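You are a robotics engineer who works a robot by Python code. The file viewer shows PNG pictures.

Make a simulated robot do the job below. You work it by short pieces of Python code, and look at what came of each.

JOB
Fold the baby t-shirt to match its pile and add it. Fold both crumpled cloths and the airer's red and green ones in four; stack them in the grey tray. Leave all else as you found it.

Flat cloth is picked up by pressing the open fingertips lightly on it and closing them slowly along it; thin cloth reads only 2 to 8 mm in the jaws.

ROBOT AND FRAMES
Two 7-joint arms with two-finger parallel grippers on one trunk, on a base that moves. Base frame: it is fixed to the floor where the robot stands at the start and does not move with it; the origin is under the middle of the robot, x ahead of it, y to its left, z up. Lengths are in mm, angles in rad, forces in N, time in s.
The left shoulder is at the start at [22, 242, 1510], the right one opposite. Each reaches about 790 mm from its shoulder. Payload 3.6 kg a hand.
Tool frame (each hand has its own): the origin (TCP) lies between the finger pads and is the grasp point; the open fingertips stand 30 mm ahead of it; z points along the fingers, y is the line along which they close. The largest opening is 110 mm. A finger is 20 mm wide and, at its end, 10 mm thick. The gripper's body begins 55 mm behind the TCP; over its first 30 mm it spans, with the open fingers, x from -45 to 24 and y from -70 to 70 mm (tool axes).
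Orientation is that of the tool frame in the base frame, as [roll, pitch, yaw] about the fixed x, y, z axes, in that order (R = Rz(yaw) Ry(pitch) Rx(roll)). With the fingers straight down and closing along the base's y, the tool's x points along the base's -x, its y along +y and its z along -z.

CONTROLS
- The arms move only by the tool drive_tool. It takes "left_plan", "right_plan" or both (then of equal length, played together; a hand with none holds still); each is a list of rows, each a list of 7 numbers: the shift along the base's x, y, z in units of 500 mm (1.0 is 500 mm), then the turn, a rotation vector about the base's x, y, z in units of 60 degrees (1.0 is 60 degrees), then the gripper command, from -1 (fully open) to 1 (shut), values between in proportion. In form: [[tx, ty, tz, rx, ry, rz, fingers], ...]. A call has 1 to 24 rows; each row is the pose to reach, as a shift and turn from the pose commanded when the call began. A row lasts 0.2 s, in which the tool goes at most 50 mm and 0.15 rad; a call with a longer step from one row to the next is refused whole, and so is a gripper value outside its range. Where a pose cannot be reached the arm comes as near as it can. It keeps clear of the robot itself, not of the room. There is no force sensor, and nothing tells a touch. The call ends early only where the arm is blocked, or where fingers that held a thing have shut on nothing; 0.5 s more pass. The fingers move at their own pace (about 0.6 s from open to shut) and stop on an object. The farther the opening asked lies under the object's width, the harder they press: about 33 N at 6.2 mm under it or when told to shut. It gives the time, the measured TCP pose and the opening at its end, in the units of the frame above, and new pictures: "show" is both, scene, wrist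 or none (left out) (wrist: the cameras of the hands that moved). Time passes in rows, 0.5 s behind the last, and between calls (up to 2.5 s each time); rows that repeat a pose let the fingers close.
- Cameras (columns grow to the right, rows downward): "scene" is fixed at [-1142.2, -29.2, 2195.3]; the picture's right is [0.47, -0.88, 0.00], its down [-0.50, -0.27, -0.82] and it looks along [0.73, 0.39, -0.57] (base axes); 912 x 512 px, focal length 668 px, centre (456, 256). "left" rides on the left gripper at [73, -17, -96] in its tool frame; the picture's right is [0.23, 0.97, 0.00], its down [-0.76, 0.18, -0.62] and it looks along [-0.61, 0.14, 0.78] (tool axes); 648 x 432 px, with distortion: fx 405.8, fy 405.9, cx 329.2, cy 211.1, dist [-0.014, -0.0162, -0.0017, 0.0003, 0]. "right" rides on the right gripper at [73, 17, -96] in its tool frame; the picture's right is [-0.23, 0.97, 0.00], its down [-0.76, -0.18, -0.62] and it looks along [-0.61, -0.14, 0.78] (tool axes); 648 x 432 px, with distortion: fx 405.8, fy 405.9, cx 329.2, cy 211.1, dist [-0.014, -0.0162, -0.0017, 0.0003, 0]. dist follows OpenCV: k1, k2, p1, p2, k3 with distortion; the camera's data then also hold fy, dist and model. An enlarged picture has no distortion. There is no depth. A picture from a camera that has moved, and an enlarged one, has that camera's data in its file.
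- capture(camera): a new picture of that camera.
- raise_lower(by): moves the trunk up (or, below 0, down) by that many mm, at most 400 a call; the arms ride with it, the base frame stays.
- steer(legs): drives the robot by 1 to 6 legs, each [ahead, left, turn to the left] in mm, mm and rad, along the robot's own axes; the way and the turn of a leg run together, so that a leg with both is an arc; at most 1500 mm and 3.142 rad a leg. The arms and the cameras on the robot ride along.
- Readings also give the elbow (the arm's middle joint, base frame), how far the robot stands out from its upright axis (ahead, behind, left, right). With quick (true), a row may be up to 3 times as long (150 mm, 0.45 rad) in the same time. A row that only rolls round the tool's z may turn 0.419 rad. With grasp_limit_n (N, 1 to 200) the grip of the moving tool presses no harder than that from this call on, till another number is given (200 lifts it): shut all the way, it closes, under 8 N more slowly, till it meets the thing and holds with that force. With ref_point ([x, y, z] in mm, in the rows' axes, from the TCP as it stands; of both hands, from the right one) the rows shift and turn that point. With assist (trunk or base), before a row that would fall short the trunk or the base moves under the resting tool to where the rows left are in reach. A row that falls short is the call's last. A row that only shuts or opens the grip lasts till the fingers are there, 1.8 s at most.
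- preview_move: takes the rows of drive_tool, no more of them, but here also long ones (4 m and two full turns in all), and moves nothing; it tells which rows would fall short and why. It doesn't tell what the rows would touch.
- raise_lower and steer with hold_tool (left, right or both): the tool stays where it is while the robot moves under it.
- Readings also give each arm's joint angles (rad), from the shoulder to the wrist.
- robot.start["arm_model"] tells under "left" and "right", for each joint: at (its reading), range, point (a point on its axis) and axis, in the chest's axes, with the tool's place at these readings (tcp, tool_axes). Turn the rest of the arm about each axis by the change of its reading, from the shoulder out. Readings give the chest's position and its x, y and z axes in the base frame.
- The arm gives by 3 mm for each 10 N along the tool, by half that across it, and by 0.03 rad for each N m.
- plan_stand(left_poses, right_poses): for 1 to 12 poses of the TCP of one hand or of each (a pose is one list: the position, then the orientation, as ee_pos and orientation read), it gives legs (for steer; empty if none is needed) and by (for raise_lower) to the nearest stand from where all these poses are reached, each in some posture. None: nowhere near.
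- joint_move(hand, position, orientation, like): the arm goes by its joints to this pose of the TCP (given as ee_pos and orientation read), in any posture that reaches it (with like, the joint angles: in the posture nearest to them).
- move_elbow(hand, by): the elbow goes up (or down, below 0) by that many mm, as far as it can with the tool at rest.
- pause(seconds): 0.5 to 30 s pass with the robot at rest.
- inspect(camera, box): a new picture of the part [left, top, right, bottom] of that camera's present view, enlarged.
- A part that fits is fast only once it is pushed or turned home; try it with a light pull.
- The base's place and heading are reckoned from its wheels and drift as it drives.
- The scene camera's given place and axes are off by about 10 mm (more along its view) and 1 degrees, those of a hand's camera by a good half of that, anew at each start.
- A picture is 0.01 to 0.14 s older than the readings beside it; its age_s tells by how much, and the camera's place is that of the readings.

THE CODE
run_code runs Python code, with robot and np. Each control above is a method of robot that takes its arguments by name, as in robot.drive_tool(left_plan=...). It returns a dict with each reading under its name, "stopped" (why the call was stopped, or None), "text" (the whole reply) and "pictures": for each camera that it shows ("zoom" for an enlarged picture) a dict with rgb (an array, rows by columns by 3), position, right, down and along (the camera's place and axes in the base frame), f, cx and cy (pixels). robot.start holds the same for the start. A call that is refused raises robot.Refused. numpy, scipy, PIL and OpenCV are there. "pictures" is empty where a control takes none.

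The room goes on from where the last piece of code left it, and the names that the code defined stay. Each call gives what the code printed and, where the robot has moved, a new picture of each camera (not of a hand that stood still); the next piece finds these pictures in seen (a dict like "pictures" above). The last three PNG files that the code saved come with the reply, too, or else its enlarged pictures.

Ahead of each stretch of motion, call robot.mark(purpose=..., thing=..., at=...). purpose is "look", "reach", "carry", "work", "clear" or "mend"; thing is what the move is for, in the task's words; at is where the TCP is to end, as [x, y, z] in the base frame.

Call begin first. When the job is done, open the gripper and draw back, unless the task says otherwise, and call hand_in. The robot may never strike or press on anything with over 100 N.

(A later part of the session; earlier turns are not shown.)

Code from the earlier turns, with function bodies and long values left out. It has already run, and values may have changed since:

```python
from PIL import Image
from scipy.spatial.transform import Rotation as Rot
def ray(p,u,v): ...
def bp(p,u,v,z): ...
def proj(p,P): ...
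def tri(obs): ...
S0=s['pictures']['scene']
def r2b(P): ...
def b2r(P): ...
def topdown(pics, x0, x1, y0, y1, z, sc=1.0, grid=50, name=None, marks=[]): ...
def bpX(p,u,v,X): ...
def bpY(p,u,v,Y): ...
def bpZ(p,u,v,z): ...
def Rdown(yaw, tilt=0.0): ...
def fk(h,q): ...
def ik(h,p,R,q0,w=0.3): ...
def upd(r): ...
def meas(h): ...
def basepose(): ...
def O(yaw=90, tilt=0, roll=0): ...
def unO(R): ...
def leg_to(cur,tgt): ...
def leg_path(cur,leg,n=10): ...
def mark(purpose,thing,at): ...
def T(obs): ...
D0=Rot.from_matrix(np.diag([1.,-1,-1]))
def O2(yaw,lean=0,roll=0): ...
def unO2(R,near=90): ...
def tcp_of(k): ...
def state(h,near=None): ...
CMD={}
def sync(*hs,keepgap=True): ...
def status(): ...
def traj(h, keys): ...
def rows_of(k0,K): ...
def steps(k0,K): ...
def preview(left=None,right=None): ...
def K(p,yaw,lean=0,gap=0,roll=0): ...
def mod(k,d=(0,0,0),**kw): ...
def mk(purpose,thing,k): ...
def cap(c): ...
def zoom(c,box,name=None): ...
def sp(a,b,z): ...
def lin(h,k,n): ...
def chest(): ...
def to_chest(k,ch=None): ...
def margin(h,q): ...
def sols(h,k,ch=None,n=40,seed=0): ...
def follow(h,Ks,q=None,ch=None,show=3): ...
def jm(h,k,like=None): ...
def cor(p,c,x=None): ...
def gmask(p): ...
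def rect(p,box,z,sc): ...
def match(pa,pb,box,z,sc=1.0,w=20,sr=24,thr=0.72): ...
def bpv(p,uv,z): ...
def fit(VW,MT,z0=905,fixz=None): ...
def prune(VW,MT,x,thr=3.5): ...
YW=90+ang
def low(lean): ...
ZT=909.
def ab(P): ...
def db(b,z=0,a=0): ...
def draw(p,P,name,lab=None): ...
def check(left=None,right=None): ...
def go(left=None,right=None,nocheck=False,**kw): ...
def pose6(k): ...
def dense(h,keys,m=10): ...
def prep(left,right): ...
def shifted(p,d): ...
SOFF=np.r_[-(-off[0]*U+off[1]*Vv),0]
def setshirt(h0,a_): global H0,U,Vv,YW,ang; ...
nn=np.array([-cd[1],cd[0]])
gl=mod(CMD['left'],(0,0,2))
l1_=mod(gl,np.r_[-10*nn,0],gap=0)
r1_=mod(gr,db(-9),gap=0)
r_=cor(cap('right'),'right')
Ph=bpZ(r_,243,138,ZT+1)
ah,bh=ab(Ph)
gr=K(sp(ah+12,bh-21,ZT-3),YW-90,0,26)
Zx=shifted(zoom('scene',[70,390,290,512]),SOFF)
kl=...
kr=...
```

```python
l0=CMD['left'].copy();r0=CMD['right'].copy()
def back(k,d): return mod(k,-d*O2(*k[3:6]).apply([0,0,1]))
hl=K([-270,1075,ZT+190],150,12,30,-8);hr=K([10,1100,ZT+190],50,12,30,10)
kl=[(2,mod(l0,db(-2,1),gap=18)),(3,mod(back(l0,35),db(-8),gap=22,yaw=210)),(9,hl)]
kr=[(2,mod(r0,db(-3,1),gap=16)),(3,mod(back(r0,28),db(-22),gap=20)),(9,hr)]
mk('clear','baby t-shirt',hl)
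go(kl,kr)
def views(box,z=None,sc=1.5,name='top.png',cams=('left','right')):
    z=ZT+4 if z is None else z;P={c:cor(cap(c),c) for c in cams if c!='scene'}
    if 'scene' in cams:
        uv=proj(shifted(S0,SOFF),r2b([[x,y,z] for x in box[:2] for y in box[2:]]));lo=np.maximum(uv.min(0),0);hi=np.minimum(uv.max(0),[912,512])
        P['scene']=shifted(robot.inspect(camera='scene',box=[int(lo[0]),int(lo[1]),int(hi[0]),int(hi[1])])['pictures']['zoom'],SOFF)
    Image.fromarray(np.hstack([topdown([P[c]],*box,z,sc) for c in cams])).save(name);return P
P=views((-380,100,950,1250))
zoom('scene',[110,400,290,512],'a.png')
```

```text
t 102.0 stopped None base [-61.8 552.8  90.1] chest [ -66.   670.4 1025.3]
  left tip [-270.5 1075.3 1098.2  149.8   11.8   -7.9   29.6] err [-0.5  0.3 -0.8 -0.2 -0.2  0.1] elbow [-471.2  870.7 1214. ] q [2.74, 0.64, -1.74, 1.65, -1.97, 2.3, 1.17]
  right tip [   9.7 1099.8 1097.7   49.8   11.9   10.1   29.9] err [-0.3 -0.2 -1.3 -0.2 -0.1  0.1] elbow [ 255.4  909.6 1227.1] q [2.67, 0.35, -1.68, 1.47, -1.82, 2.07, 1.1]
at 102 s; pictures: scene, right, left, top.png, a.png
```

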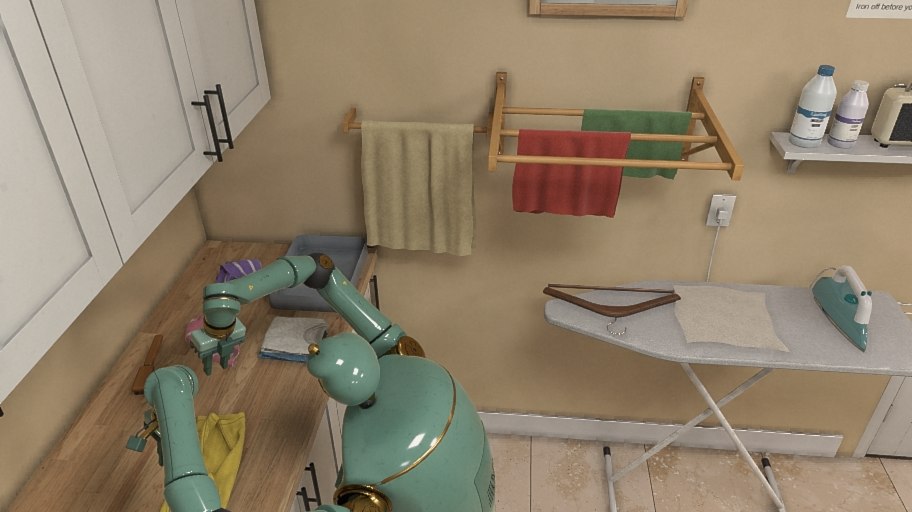

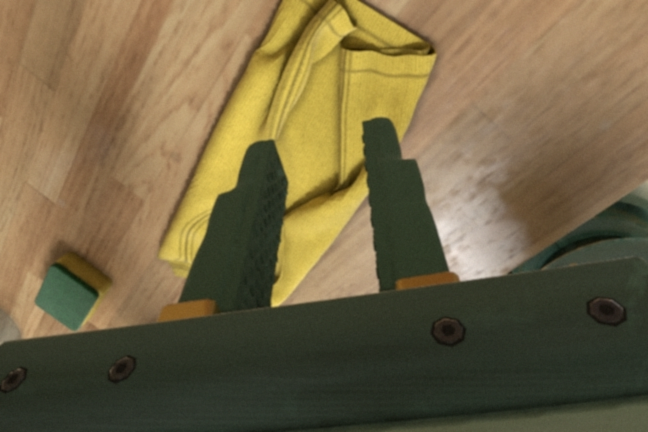

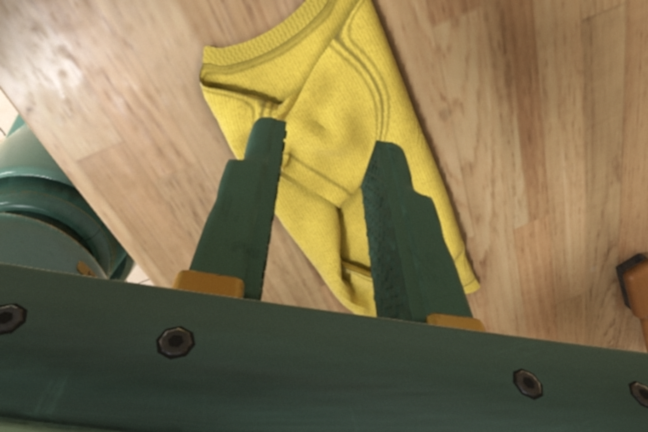

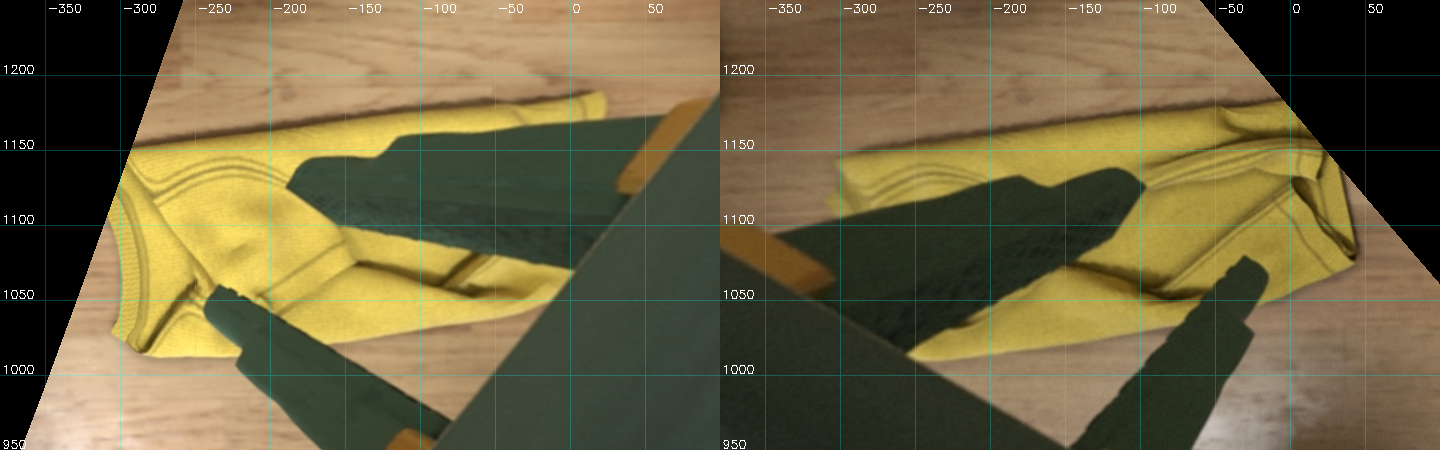

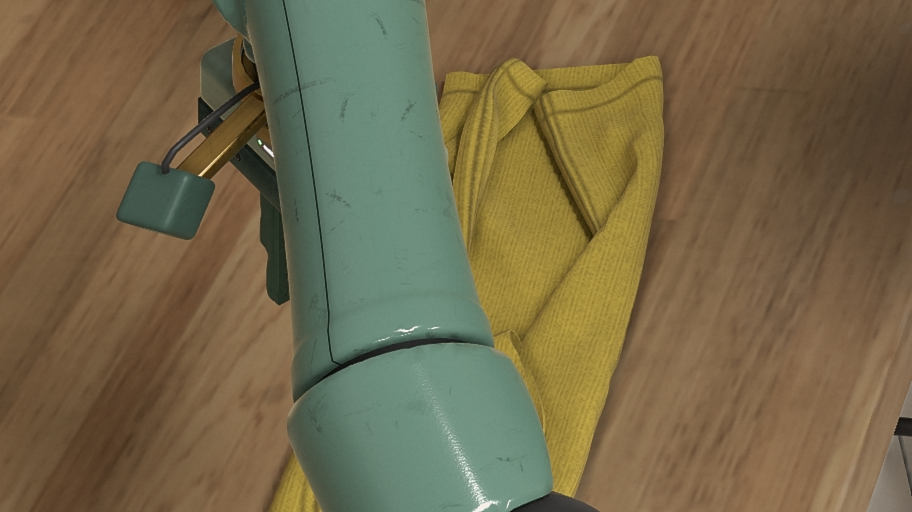

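```python
l_=P['left'];r_=P['right']
setshirt((37,1127),8.0)
for nm,p,u,v,z in(('tip near',l_,204,46,3),('neckline',l_,240,43,2),('neckline',l_,270,29,2),('neckline',l_,298,8,2),('sh near',l_,199,82,5),('hem far',l_,480,287,8),('hem near',r_,435,45,8),('hem',r_,400,27,2),('hem',r_,368,3,2),('far sh',r_,160,257,6)):
    print(nm,ab(bpZ(p,u,v,ZT+z)))
def KR(p,R,gap,near): return np.r_[p,unO2(R,near),gap]
def Rfold(yaw,lean,roll): return Rot.from_euler('ZXY',[yaw,roll,-lean],degrees=True)*D0
gr=KR(sp(331,-2,ZT-2+low(25)),Rfold(YW,25,-3),25,90)
hl=K([-440,930,ZT+200],150,5,30)
kr=[(9,mod(gr,(0,0,45)))];kl=[(7,hl)]
print(check(kl,kr+[(3,gr)]))
follow('right',prep(None,kr+[(3,gr)])[0]['right'],show=4);
```

```text
tip near [353.6 -50. ]
neckline [343.1 -27.1]
neckline [340.8  -3.5]
neckline [343.1  20.9]
sh near [335.3 -67. ]
hem far [11.2 62.9]
hem near [ -2.9 -48.2]
hem [  1.7 -20.9]
hem [1.3 7.1]
far sh [330.6  60.9]
left hand would fall short: row 6, 7, 8, 9, 10, 11, 12, 13 (row 6: joint 1, 6 at its end (1 is at the shoulder); short by 5.0 mm and 0.0 rad; another posture of the arm reaches the last pose; with assist the robot looks for a place from which the rows are in reach)
right hand would fall short: row 7, 8, 9, 10, 11, 12, 13 (row 7: joint 2 at its end (1 is at the shoulder); short by 6.0 mm and 0.017 rad; no clear posture reaches the last pose from here; it does with the base 71.0 mm ahead and 71.0 to the left; it does with the tool turned by [-0.122, 0.192, 0.105] rad about the base axes; with assist the robot looks for a place from which the rows are in reach)
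0 e0 [2.65, 0.23, -1.67, 1.42, -1.82, 2.04, 1.06] elbow [ 219.4  919.9 1227. ] wrist [ -36.1 1036.2 1297.8]
4 e0 [2.57, -0.25, -1.67, 1.11, -1.85, 1.91, 0.82] elbow [  69.6  923.  1199. ] wrist [-205.4 1006.2 1233.9]
8 e32 [2.37, -0.36, -1.57, 1.15, -2.12, 1.82, 0.8] elbow [  37.8  941.  1145. ] wrist [-248.1  981.  1165.3]
12 e32 [2.2, -0.36, -1.57, 1.22, -2.29, 1.82, 0.86] elbow [  37.8  958.4 1101.4] wrist [-250.6  982.5 1108.8]
at 102 s; pictures: scene
```

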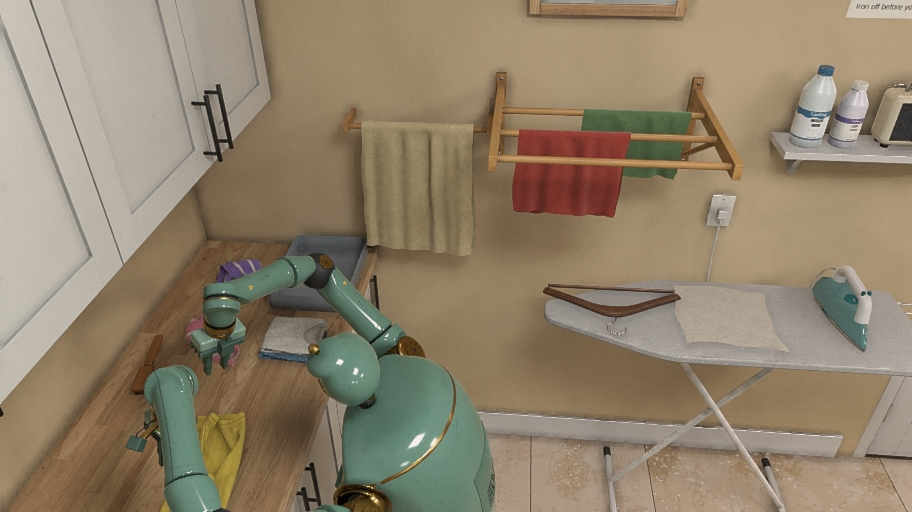

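```python
mark('reach','baby t-shirt',[-175,1075,1270])
r=upd(robot.steer(legs=[leg_to(basepose(),(35,553,90))]));sync()
r=upd(robot.raise_lower(by=130));sync();status()
P=views((-380,100,950,1250))
```

```text
t 105.8 stopped None base [ 32.6 552.6  89.9] chest [  32.4  617.7 1154.3]
  left tip [-171.5 1077.1 1226.5  149.7   11.9   -8.    29.6] err [0. 0. 0. 0. 0. 0.] elbow [-347.1  838.2 1347. ] q [2.54, 0.55, -1.82, 1.44, -1.96, 2.22, 1.08]
  right tip [ 109.4 1101.3 1225.8   49.7   11.7    9.9   29.9] err [0. 0. 0. 0. 0. 0.] elbow [ 326.   868.6 1353.9] q [2.49, 0.26, -1.78, 1.23, -1.79, 2.03, 0.95]
at 106 s; pictures: scene, right, left, top.png
```

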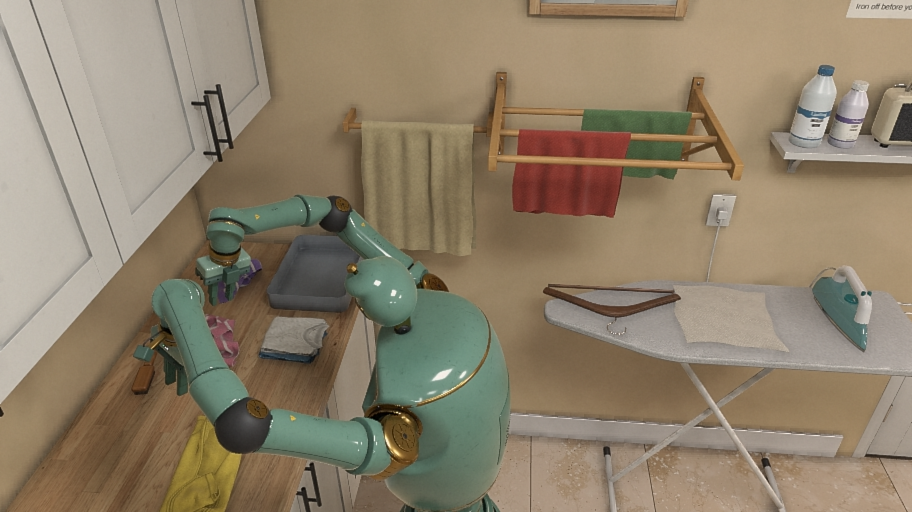

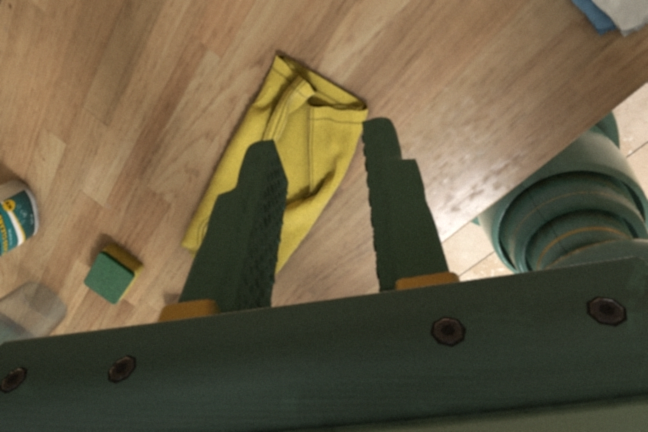

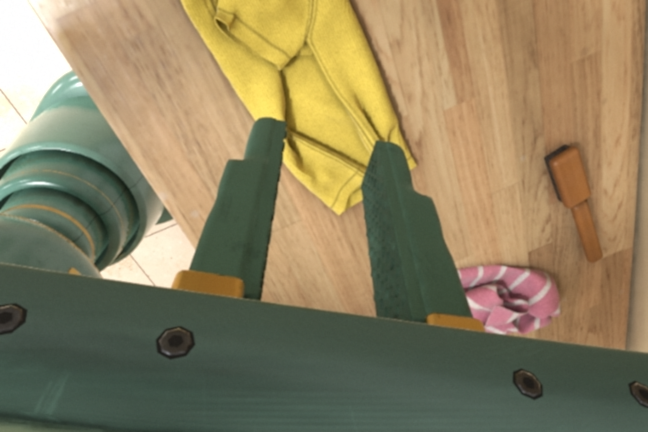

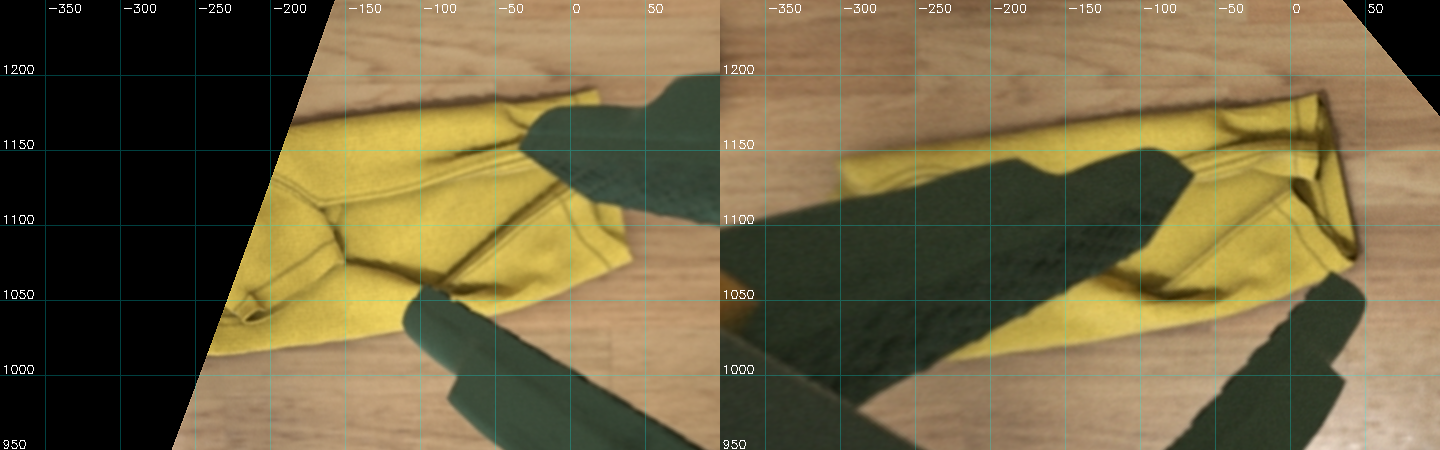

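```python
print('upper handles',bpY(S0,219,86,1130),bpY(S0,231,148,1130),bpY(S0,207,92,1130),bpY(S0,220,162,1130))
gl=KR(sp(333,-4,ZT-2+low(15)),Rfold(YW,15,-3),25,90)
hr=K([320,1075,ZT+240],90,25,40)
kl=[(10,mod(gl,(0,0,35)))];kr=[(10,hr)]
mk('reach','baby t-shirt',gl)
go(kl,kr)
```

```text
upper handles [ 436.4 1130.  1622.3] [ 431.5 1130.  1461.6] [ 369.  1130.  1632.6] [ 356.9 1130.  1459.3]
t 108.6 stopped None base [ 32.6 552.6  89.9] chest [  32.7  616.5 1154.5]
  left tip [-292.6 1075.   946.1   98.9   14.8   -3.1   26.5] err [-0.4 -1.7  1.5  0.1 -0.2 -0. ] elbow [-477.   793.7 1192.2] q [2.06, 1.11, -1.94, 1.93, -2.08, 1.49, 0.54]
  right tip [ 319.2 1073.3 1150.8   89.7   25.2    0.5   40. ] err [-0.8 -1.7  1.8 -0.3  0.2  0.5] elbow [ 520.   780.7 1280.9] q [2.53, 0.99, -1.9, 1.89, -1.95, 1.77, 0.32]
at 109 s; pictures: scene, right, left
```

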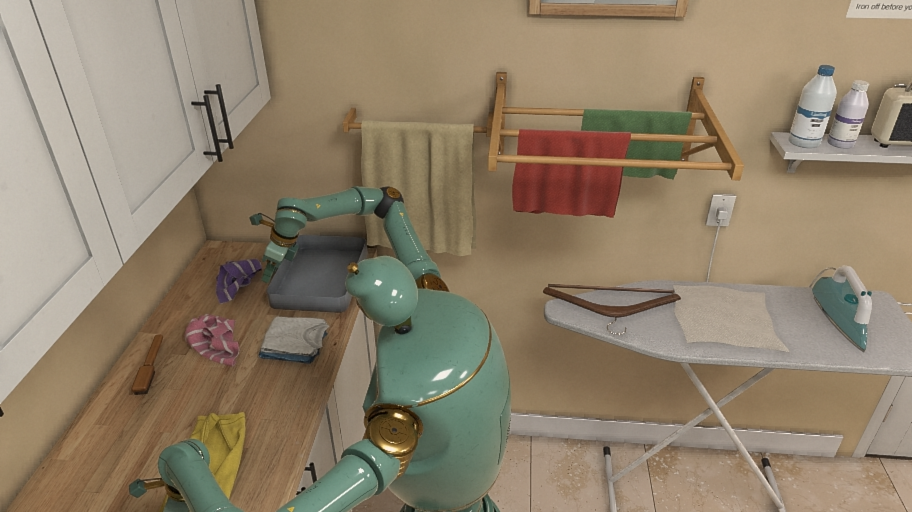

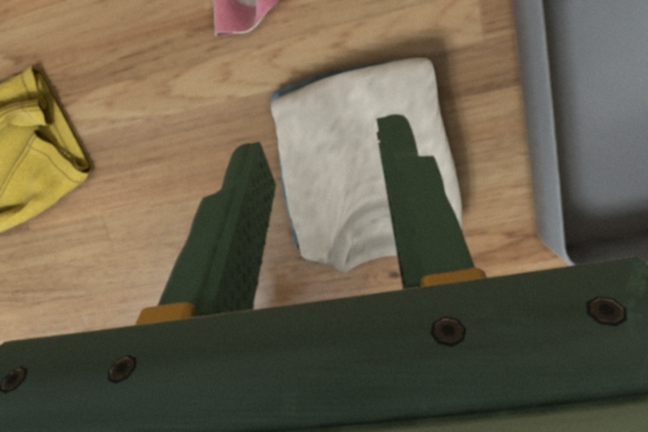

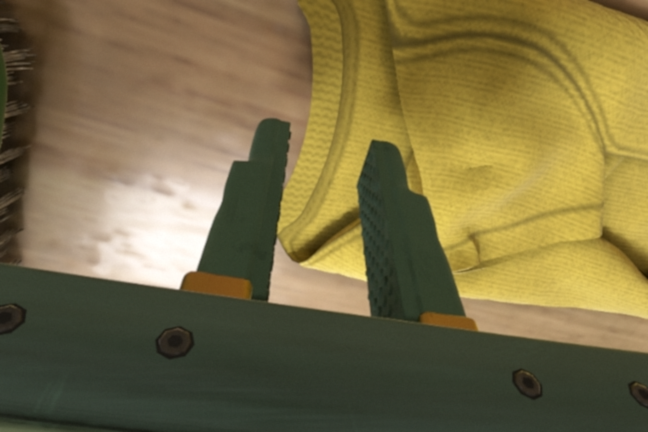

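```python
sync()
l_=cor(cap('left'),'left');RPILE=cor(cap('right'),'right')
E=[ab(bpZ(l_,u,v,ZT+1)) for u,v in((313,60),(308,110),(296,160),(280,232),(298,3))];print(np.array(E))
an=E[1][0];print('fold edges',ab(bpZ(l_,300,264,ZT+5)),ab(bpZ(l_,640,315,ZT+5)),ab(bpZ(l_,640,18,ZT+5)))
gl=KR(sp(an-7,0,ZT-2+low(15)),Rfold(YW,15,-3),25,90)
l1_=mod(gl,db(0,0,-10),gap=0)
mk('work','baby t-shirt',l1_)
go([(4,gl)],quiet=False)
```

```text
[[343.6  22.5]
 [341.8   2.7]
 [342.9 -19.7]
 [344.1 -55.9]
 [353.2  41.4]]
fold edges [332.1 -69.7] [122.  -78.1] [212.2  68. ]
t 109.9 stopped None base [ 32.6 552.6  89.9] chest [  32.9  616.1 1154.7]
  left tip [-293.7 1079.6  912.3   98.8   15.4   -2.9   26.5] err [ 0.9 -0.8  2.7 -0.   0.4  0.2] elbow [-475.5  799.6 1178. ] q [1.98, 1.1, -1.94, 1.91, -2.13, 1.4, 0.59]
  right tip [ 319.1 1073.  1150.9   89.6   25.2    0.6   40. ] err [-0.1 -0.3  0.1 -0.1  0.   0.1] elbow [ 520.   780.7 1280.9] q [2.53, 0.99, -1.9, 1.89, -1.95, 1.77, 0.32]
at 110 s; pictures: scene, left
```

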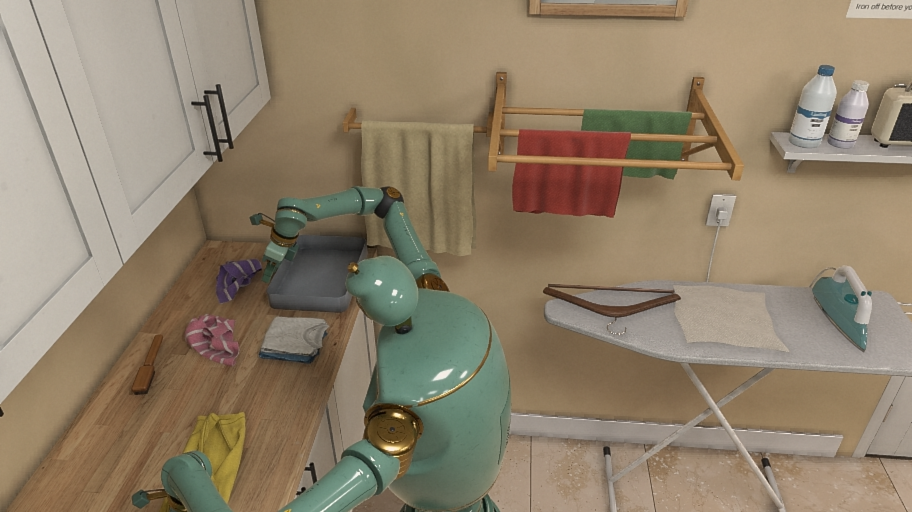

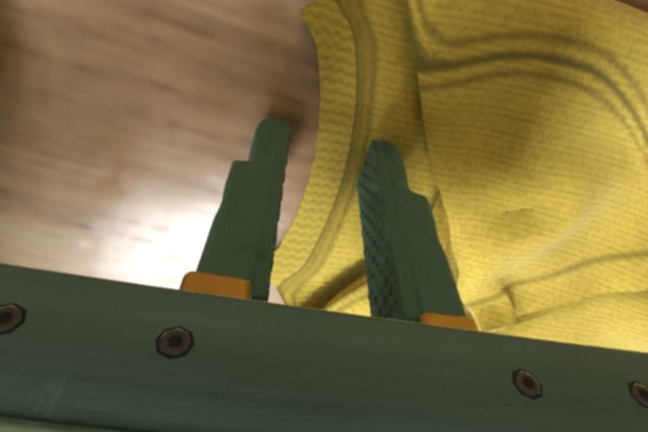

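```python
l1_=mod(gl,db(0,-.5,-9),gap=0)
go([(6,l1_),(2,mod(l1_,db(0,.3,-.6))),(3,mod(l1_,db(0,26,-8)))])
zoom('left',[220,40,460,200],'a.png')
```

```text
t 113.1 stopped None base [ 32.6 552.6  89.9] chest [  32.6  616.9 1154.4]
  left tip [-277.  1083.1  935.    98.7   15.3   -3.1    1.8] err [ 0.7  0.3 -0.1 -0.1  0.3 -0. ] elbow [-468.9  807.7 1187.1] q [2.01, 1.06, -1.92, 1.91, -2.11, 1.46, 0.59]
  right tip [ 319.2 1073.5 1150.7   89.6   25.2    0.5   40. ] err [ 0.   0.2 -0.1 -0.1  0.   0. ] elbow [ 520.   780.7 1280.9] q [2.53, 0.99, -1.9, 1.89, -1.95, 1.77, 0.32]
at 113 s; pictures: scene, left, a.png
```

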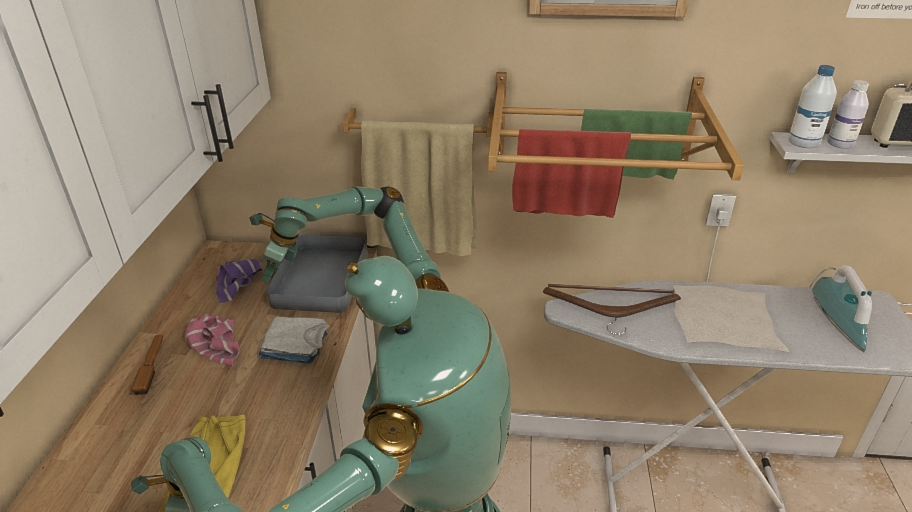

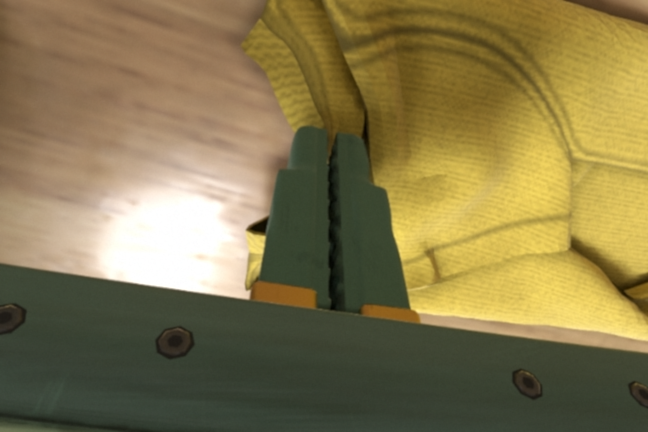

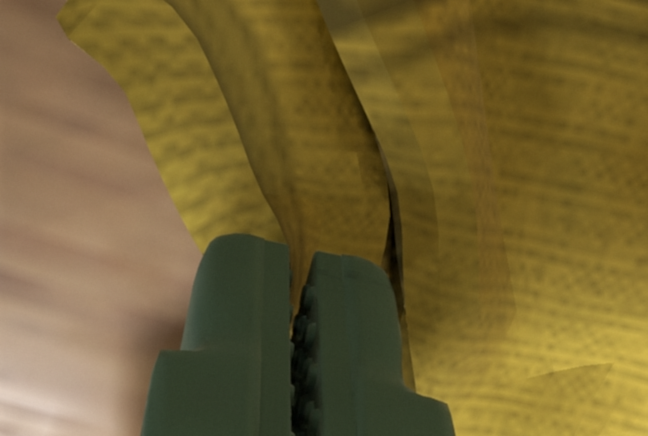

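```python
def kf(a,z,lean,roll,b=0,gap=0): return KR(sp(a,b,ZT+z),Rfold(YW,lean,roll),gap,90)
kl=[(3,kf(298,72,15,0)),(3,kf(245,118,15,8)),(4,kf(170,132,15,18))]
mk('work','baby t-shirt',kf(30,28,15,35))
print(check(kl+[(3,kf(100,108,17,27)),(3,kf(55,62,18,33)),(3,kf(32,30,18,35))]))
go(kl)
zoom('scene',[110,390,290,512],'a.png')
```

```text
every row is in reach
t 115.7 stopped None base [ 32.6 552.6  89.9] chest [  32.2  616.3 1155.5]
  left tip [-131.2 1103.9 1040.5   93.1   14.2   18.4    1.6] err [ 0.1  0.5 -0.5 -0.2 -0.  -0.2] elbow [-301.7  903.7 1286. ] q [2.25, 0.38, -1.96, 1.62, -2.09, 1.93, 0.6]
  right tip [ 318.5 1073.5 1150.7   89.7   25.2    0.5   40. ] err [-0.7  0.2 -0.1  0.   0.   0. ] elbow [ 520.1  780.6 1282. ] q [2.52, 0.99, -1.9, 1.89, -1.96, 1.77, 0.32]
at 116 s; pictures: scene, left, a.png
```

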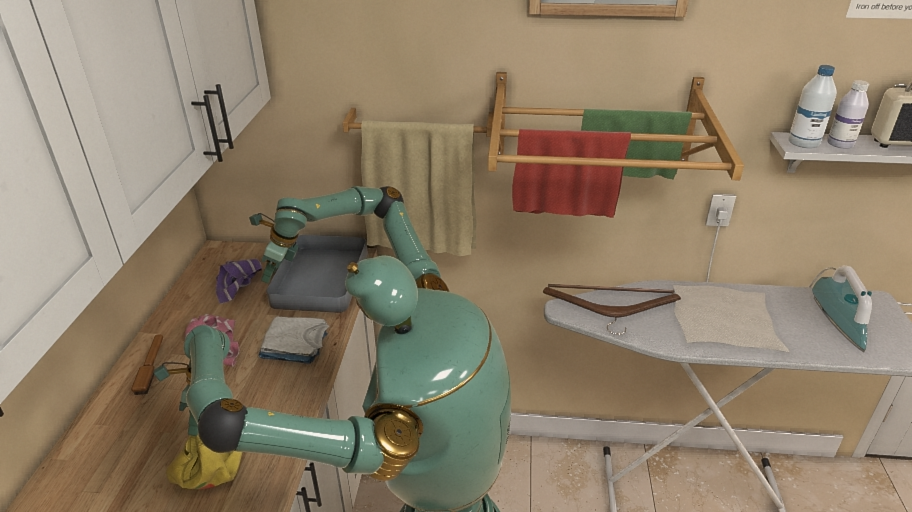

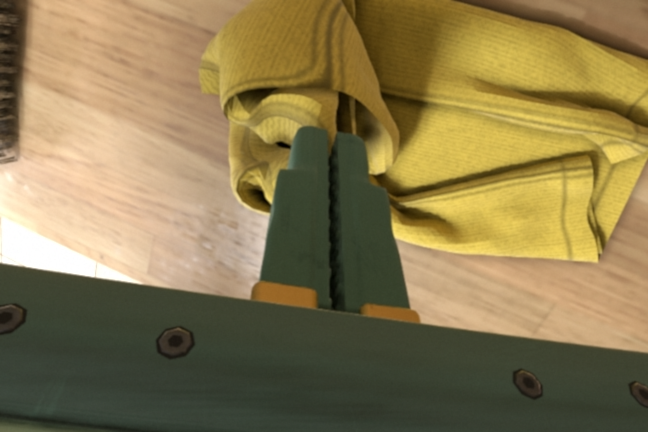

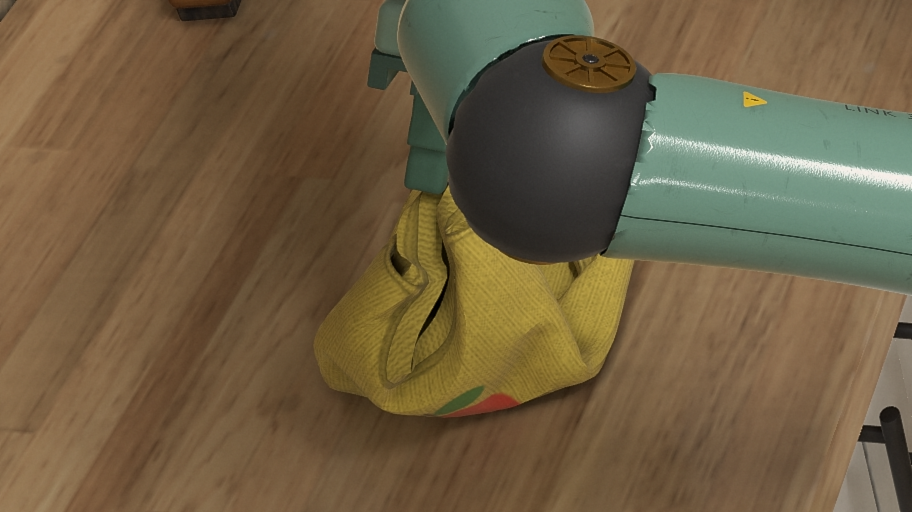

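```python
e_=kf(348,7,15,-8)
mk('mend','baby t-shirt',e_)
go([(3,kf(245,116,15,8)),(3,kf(300,70,15,0)),(3,kf(333,28,15,-6)),(3,e_),(2,mod(e_,db(0,0,1),gap=20)),(3,kf(358,45,15,-8,gap=26)),(7,K([-190,1110,ZT+240],98,22,40))])
P=views((-380,100,950,1250),cams=('left','scene'))
```

```text
t 122.0 stopped None base [ 32.7 552.6  89.9] chest [  32.7  616.5 1155.4]
  left tip [-188.7 1110.1 1149.    97.6   22.     0.2   40.3] err [ 1.3  0.1 -0.  -0.4  0.   0.2] elbow [-392.8  842.6 1299. ] q [2.39, 0.72, -1.81, 1.69, -2.0, 1.85, 0.48]
  right tip [ 319.4 1073.4 1150.1   89.7   25.1    0.5   40. ] err [ 0.2  0.1 -0.6  0.  -0.1  0. ] elbow [ 520.1  780.6 1282. ] q [2.52, 0.99, -1.9, 1.89, -1.96, 1.77, 0.32]
at 122 s; pictures: scene, left, top.png
```

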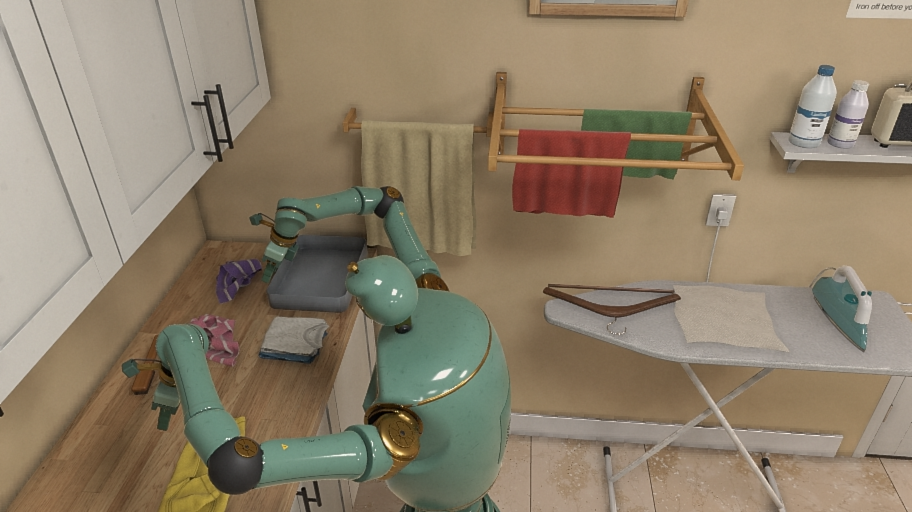

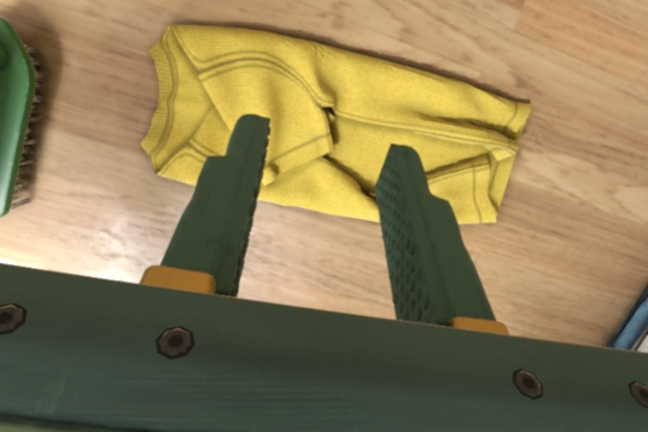

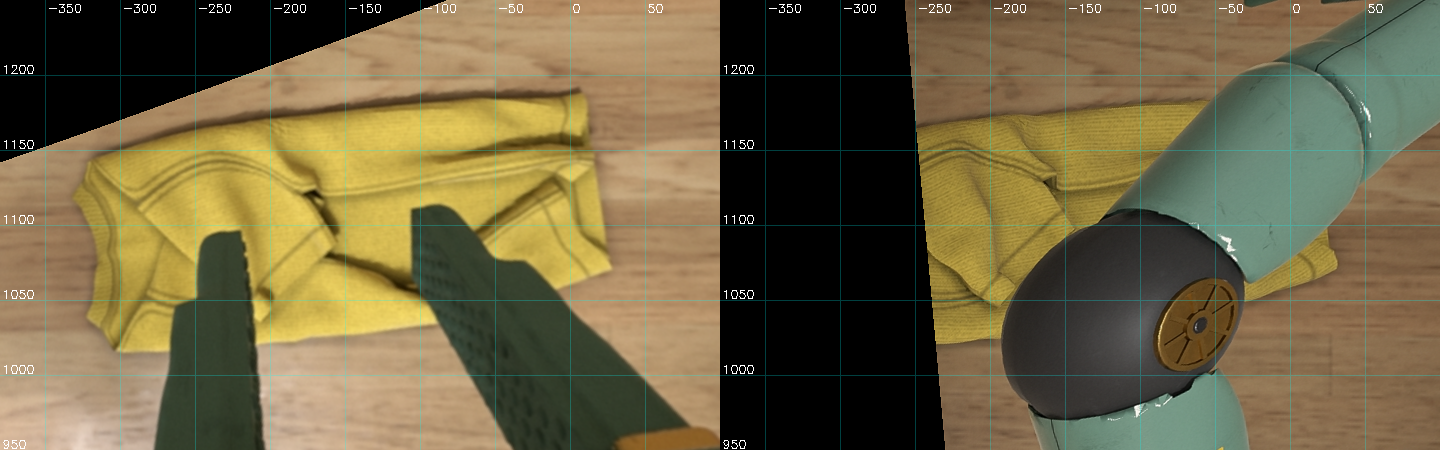

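```python
setshirt((18.5,1128),8.0)
gl=KR(sp(15,10,ZT-1+low(15)),Rfold(YW,15,4),44,90)
mk('reach','baby t-shirt',gl)
go([(8,mod(gl,(0,0,35)))])
l_=cor(cap('left'),'left')
draw(l_,[sp(0,10,ZT),sp(-7,7,ZT),sp(37,7,ZT+5)],'a.png',['edge','out','in'])
```

```text
t 124.1 stopped None base [ 32.6 552.6  89.9] chest [  32.3  616.3 1155.5]
  left tip [   2.3 1136.   945.3   96.8   15.1    4.3   43.4] err [ 0.1  0.2 -0.3 -0.2  0.2  0.2] elbow [-225.6  944.2 1205. ] q [1.94, 0.14, -1.84, 1.36, -2.11, 1.67, 0.85]
  right tip [ 318.9 1073.7 1150.8   89.7   25.2    0.5   40. ] err [-0.3  0.4  0.   0.   0.   0. ] elbow [ 520.1  780.6 1282. ] q [2.52, 0.99, -1.9, 1.89, -1.96, 1.77, 0.32]
at 124 s; pictures: scene, left, a.png
```

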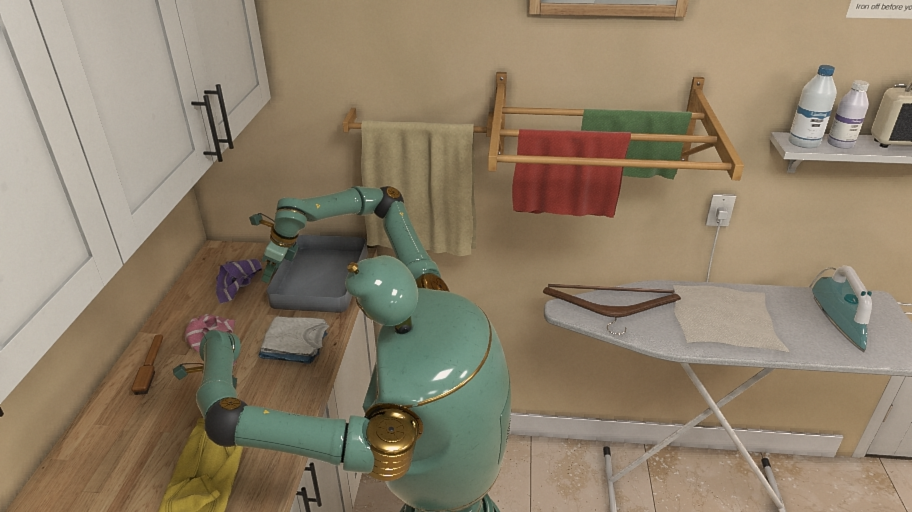

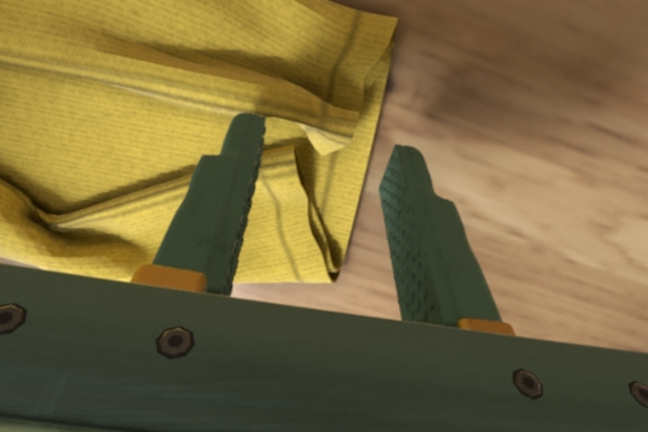

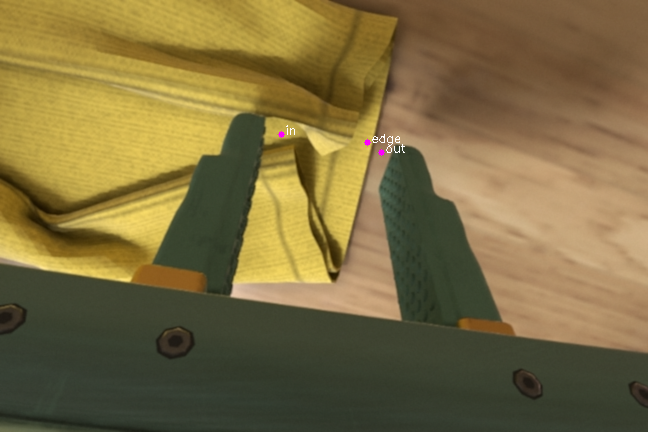

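```python
gl=KR(sp(14,6,ZT-1+low(15)),Rfold(YW,15,4),44,90)
l1_=mod(gl,db(0,-1,17),gap=0)
mk('work','baby t-shirt',l1_)
go([(4,gl),(8,l1_),(2,mod(l1_,db(0,.3,.6))),(3,mod(l1_,db(0,30,10)))])
zoom('scene',[110,390,290,512],'a.png')
```

```text
t 128.3 stopped None base [ 32.6 552.6  89.9] chest [  32.6  616.6 1155.5]
  left tip [ -22.7 1128.8  939.9   96.7   15.1    4.4    6. ] err [ 0.2  0.6  0.3 -0.2  0.1  0.2] elbow [-252.   941.2 1204.9] q [1.94, 0.23, -1.85, 1.46, -2.13, 1.65, 0.88]
  right tip [ 319.3 1073.9 1150.6   89.6   25.2    0.6   40. ] err [ 0.1  0.6 -0.2 -0.1  0.   0.1] elbow [ 520.1  780.6 1282. ] q [2.52, 0.99, -1.9, 1.89, -1.96, 1.77, 0.32]
at 128 s; pictures: scene, left, a.png
```

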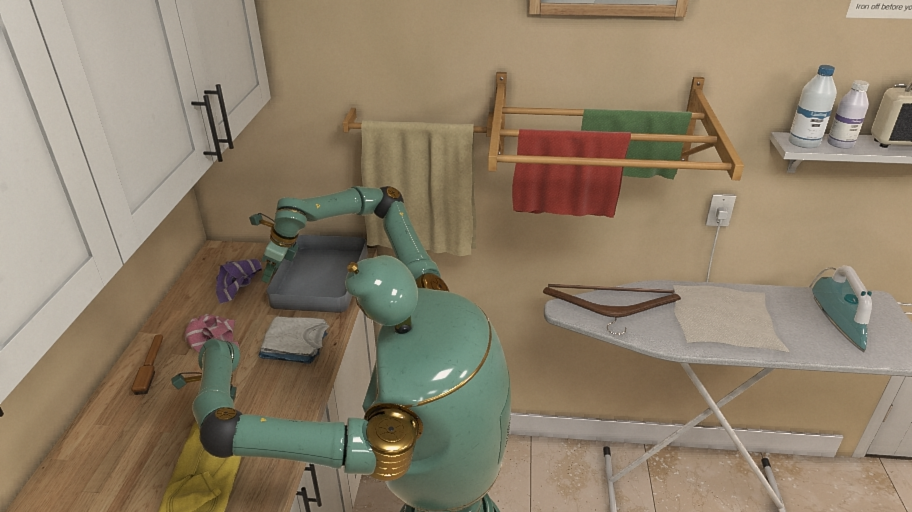

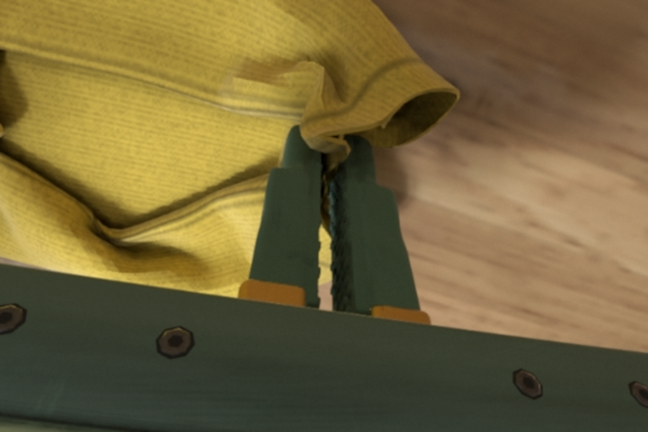

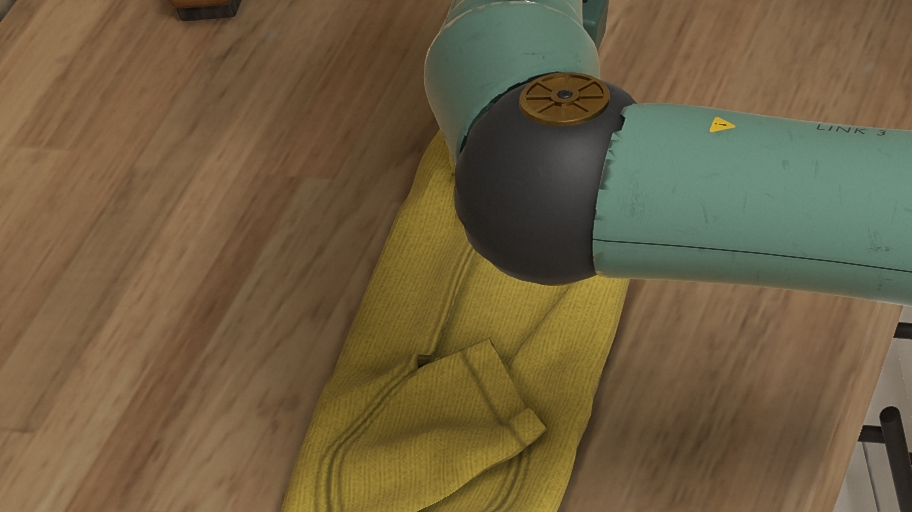

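```python
kl=[(2,kf(70,80,15,0,5)),(3,kf(122,118,15,-6,4)),(3,kf(180,126,15,-13,3)),(3,kf(240,100,15,-20,2)),(3,kf(282,56,15,-26,2)),(3,kf(298,28,15,-28,2))]
mk('work','baby t-shirt',kl[-1][1])
go(kl)
zoom('scene',[110,390,290,512],'a.png')
```

```text
t 132.3 stopped None base [ 32.6 552.6  89.9] chest [  32.5  616.5 1155.5]
  left tip [-276.4 1088.5  937.2  104.9   13.3  -28.6    4.7] err [ 0.5  0.   0.2 -0.3  0.1  0.2] elbow [-496.6  759.9 1147.1] q [1.71, 1.25, -1.61, 1.82, -1.71, 1.16, 0.38]
  right tip [ 319.2 1073.8 1150.6   89.6   25.2    0.5   40. ] err [ 0.   0.5 -0.2 -0.1  0.   0. ] elbow [ 520.1  780.6 1282. ] q [2.52, 0.99, -1.9, 1.89, -1.96, 1.77, 0.32]
at 133 s; pictures: scene, left, a.png
```

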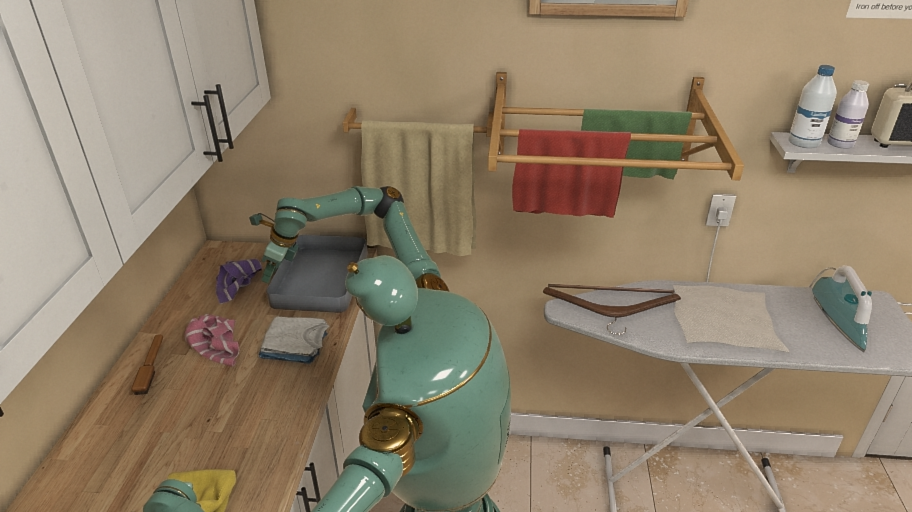

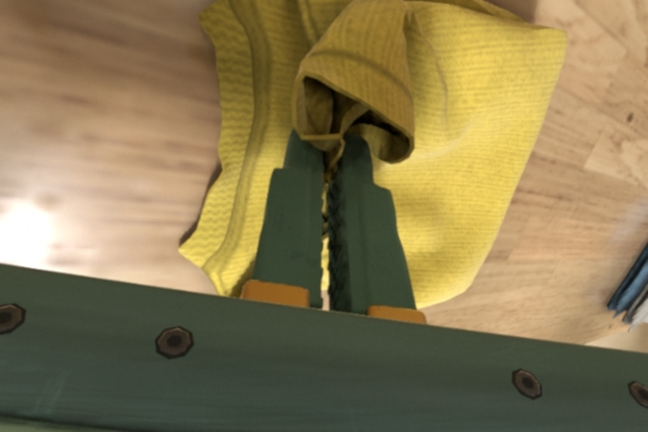

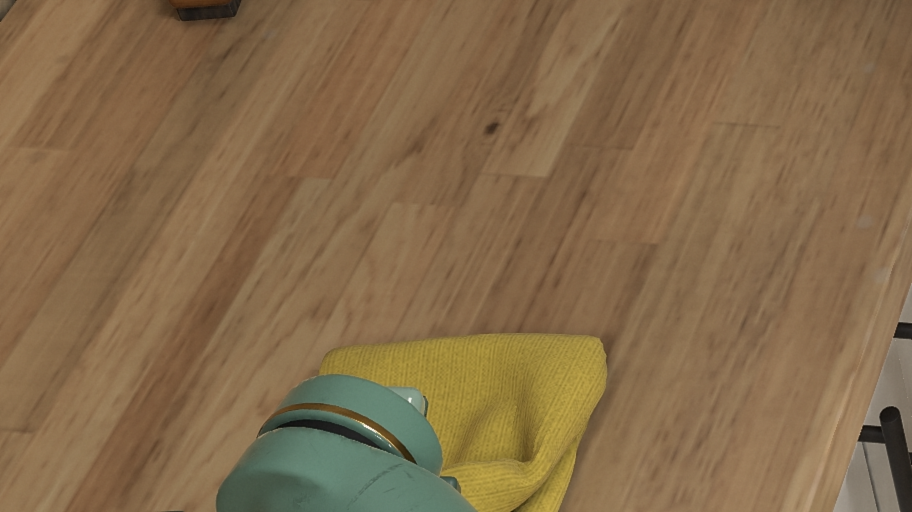

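```python
l_=cor(cap('left'),'left')
for u,v,z in((568,35,12),(520,180,12),(470,290,12),(200,20,1),(180,250,1)): print(ab(bpZ(l_,u,v,ZT+z)))
hl=K([-300,1090,ZT+230],100,20,40)
mk('clear','baby t-shirt',hl)
go([(2,kf(301,28,15,-27,2,gap=20)),(4,kf(335,27,15,-15,2,gap=20)),(3,kf(350,70,15,-8,2,gap=26)),(5,hl)])
P=views((-380,0,950,1250),cams=('left','scene'),sc=2,z=ZT+12)
```

```text
[158.5  67.1]
[148.9 -13.1]
[154.4 -91.8]
[340.2  37. ]
[341.2 -45.3]
t 136.0 stopped None base [ 32.6 552.6  89.9] chest [  32.2  617.1 1155. ]
  left tip [-300.  1090.4 1139.   100.    20.    -0.    39.5] err [-0.   0.4  0.  -0.  -0.  -0. ] elbow [-456.1  798.9 1254.9] q [2.33, 1.0, -1.72, 1.73, -2.15, 2.01, 0.22]
  right tip [ 318.7 1074.  1150.4   89.7   25.1    0.5   40. ] err [-0.4  0.7 -0.3  0.  -0.1  0. ] elbow [ 520.1  780.6 1282. ] q [2.53, 0.99, -1.9, 1.89, -1.96, 1.77, 0.32]
at 136 s; pictures: scene, left, top.png
```

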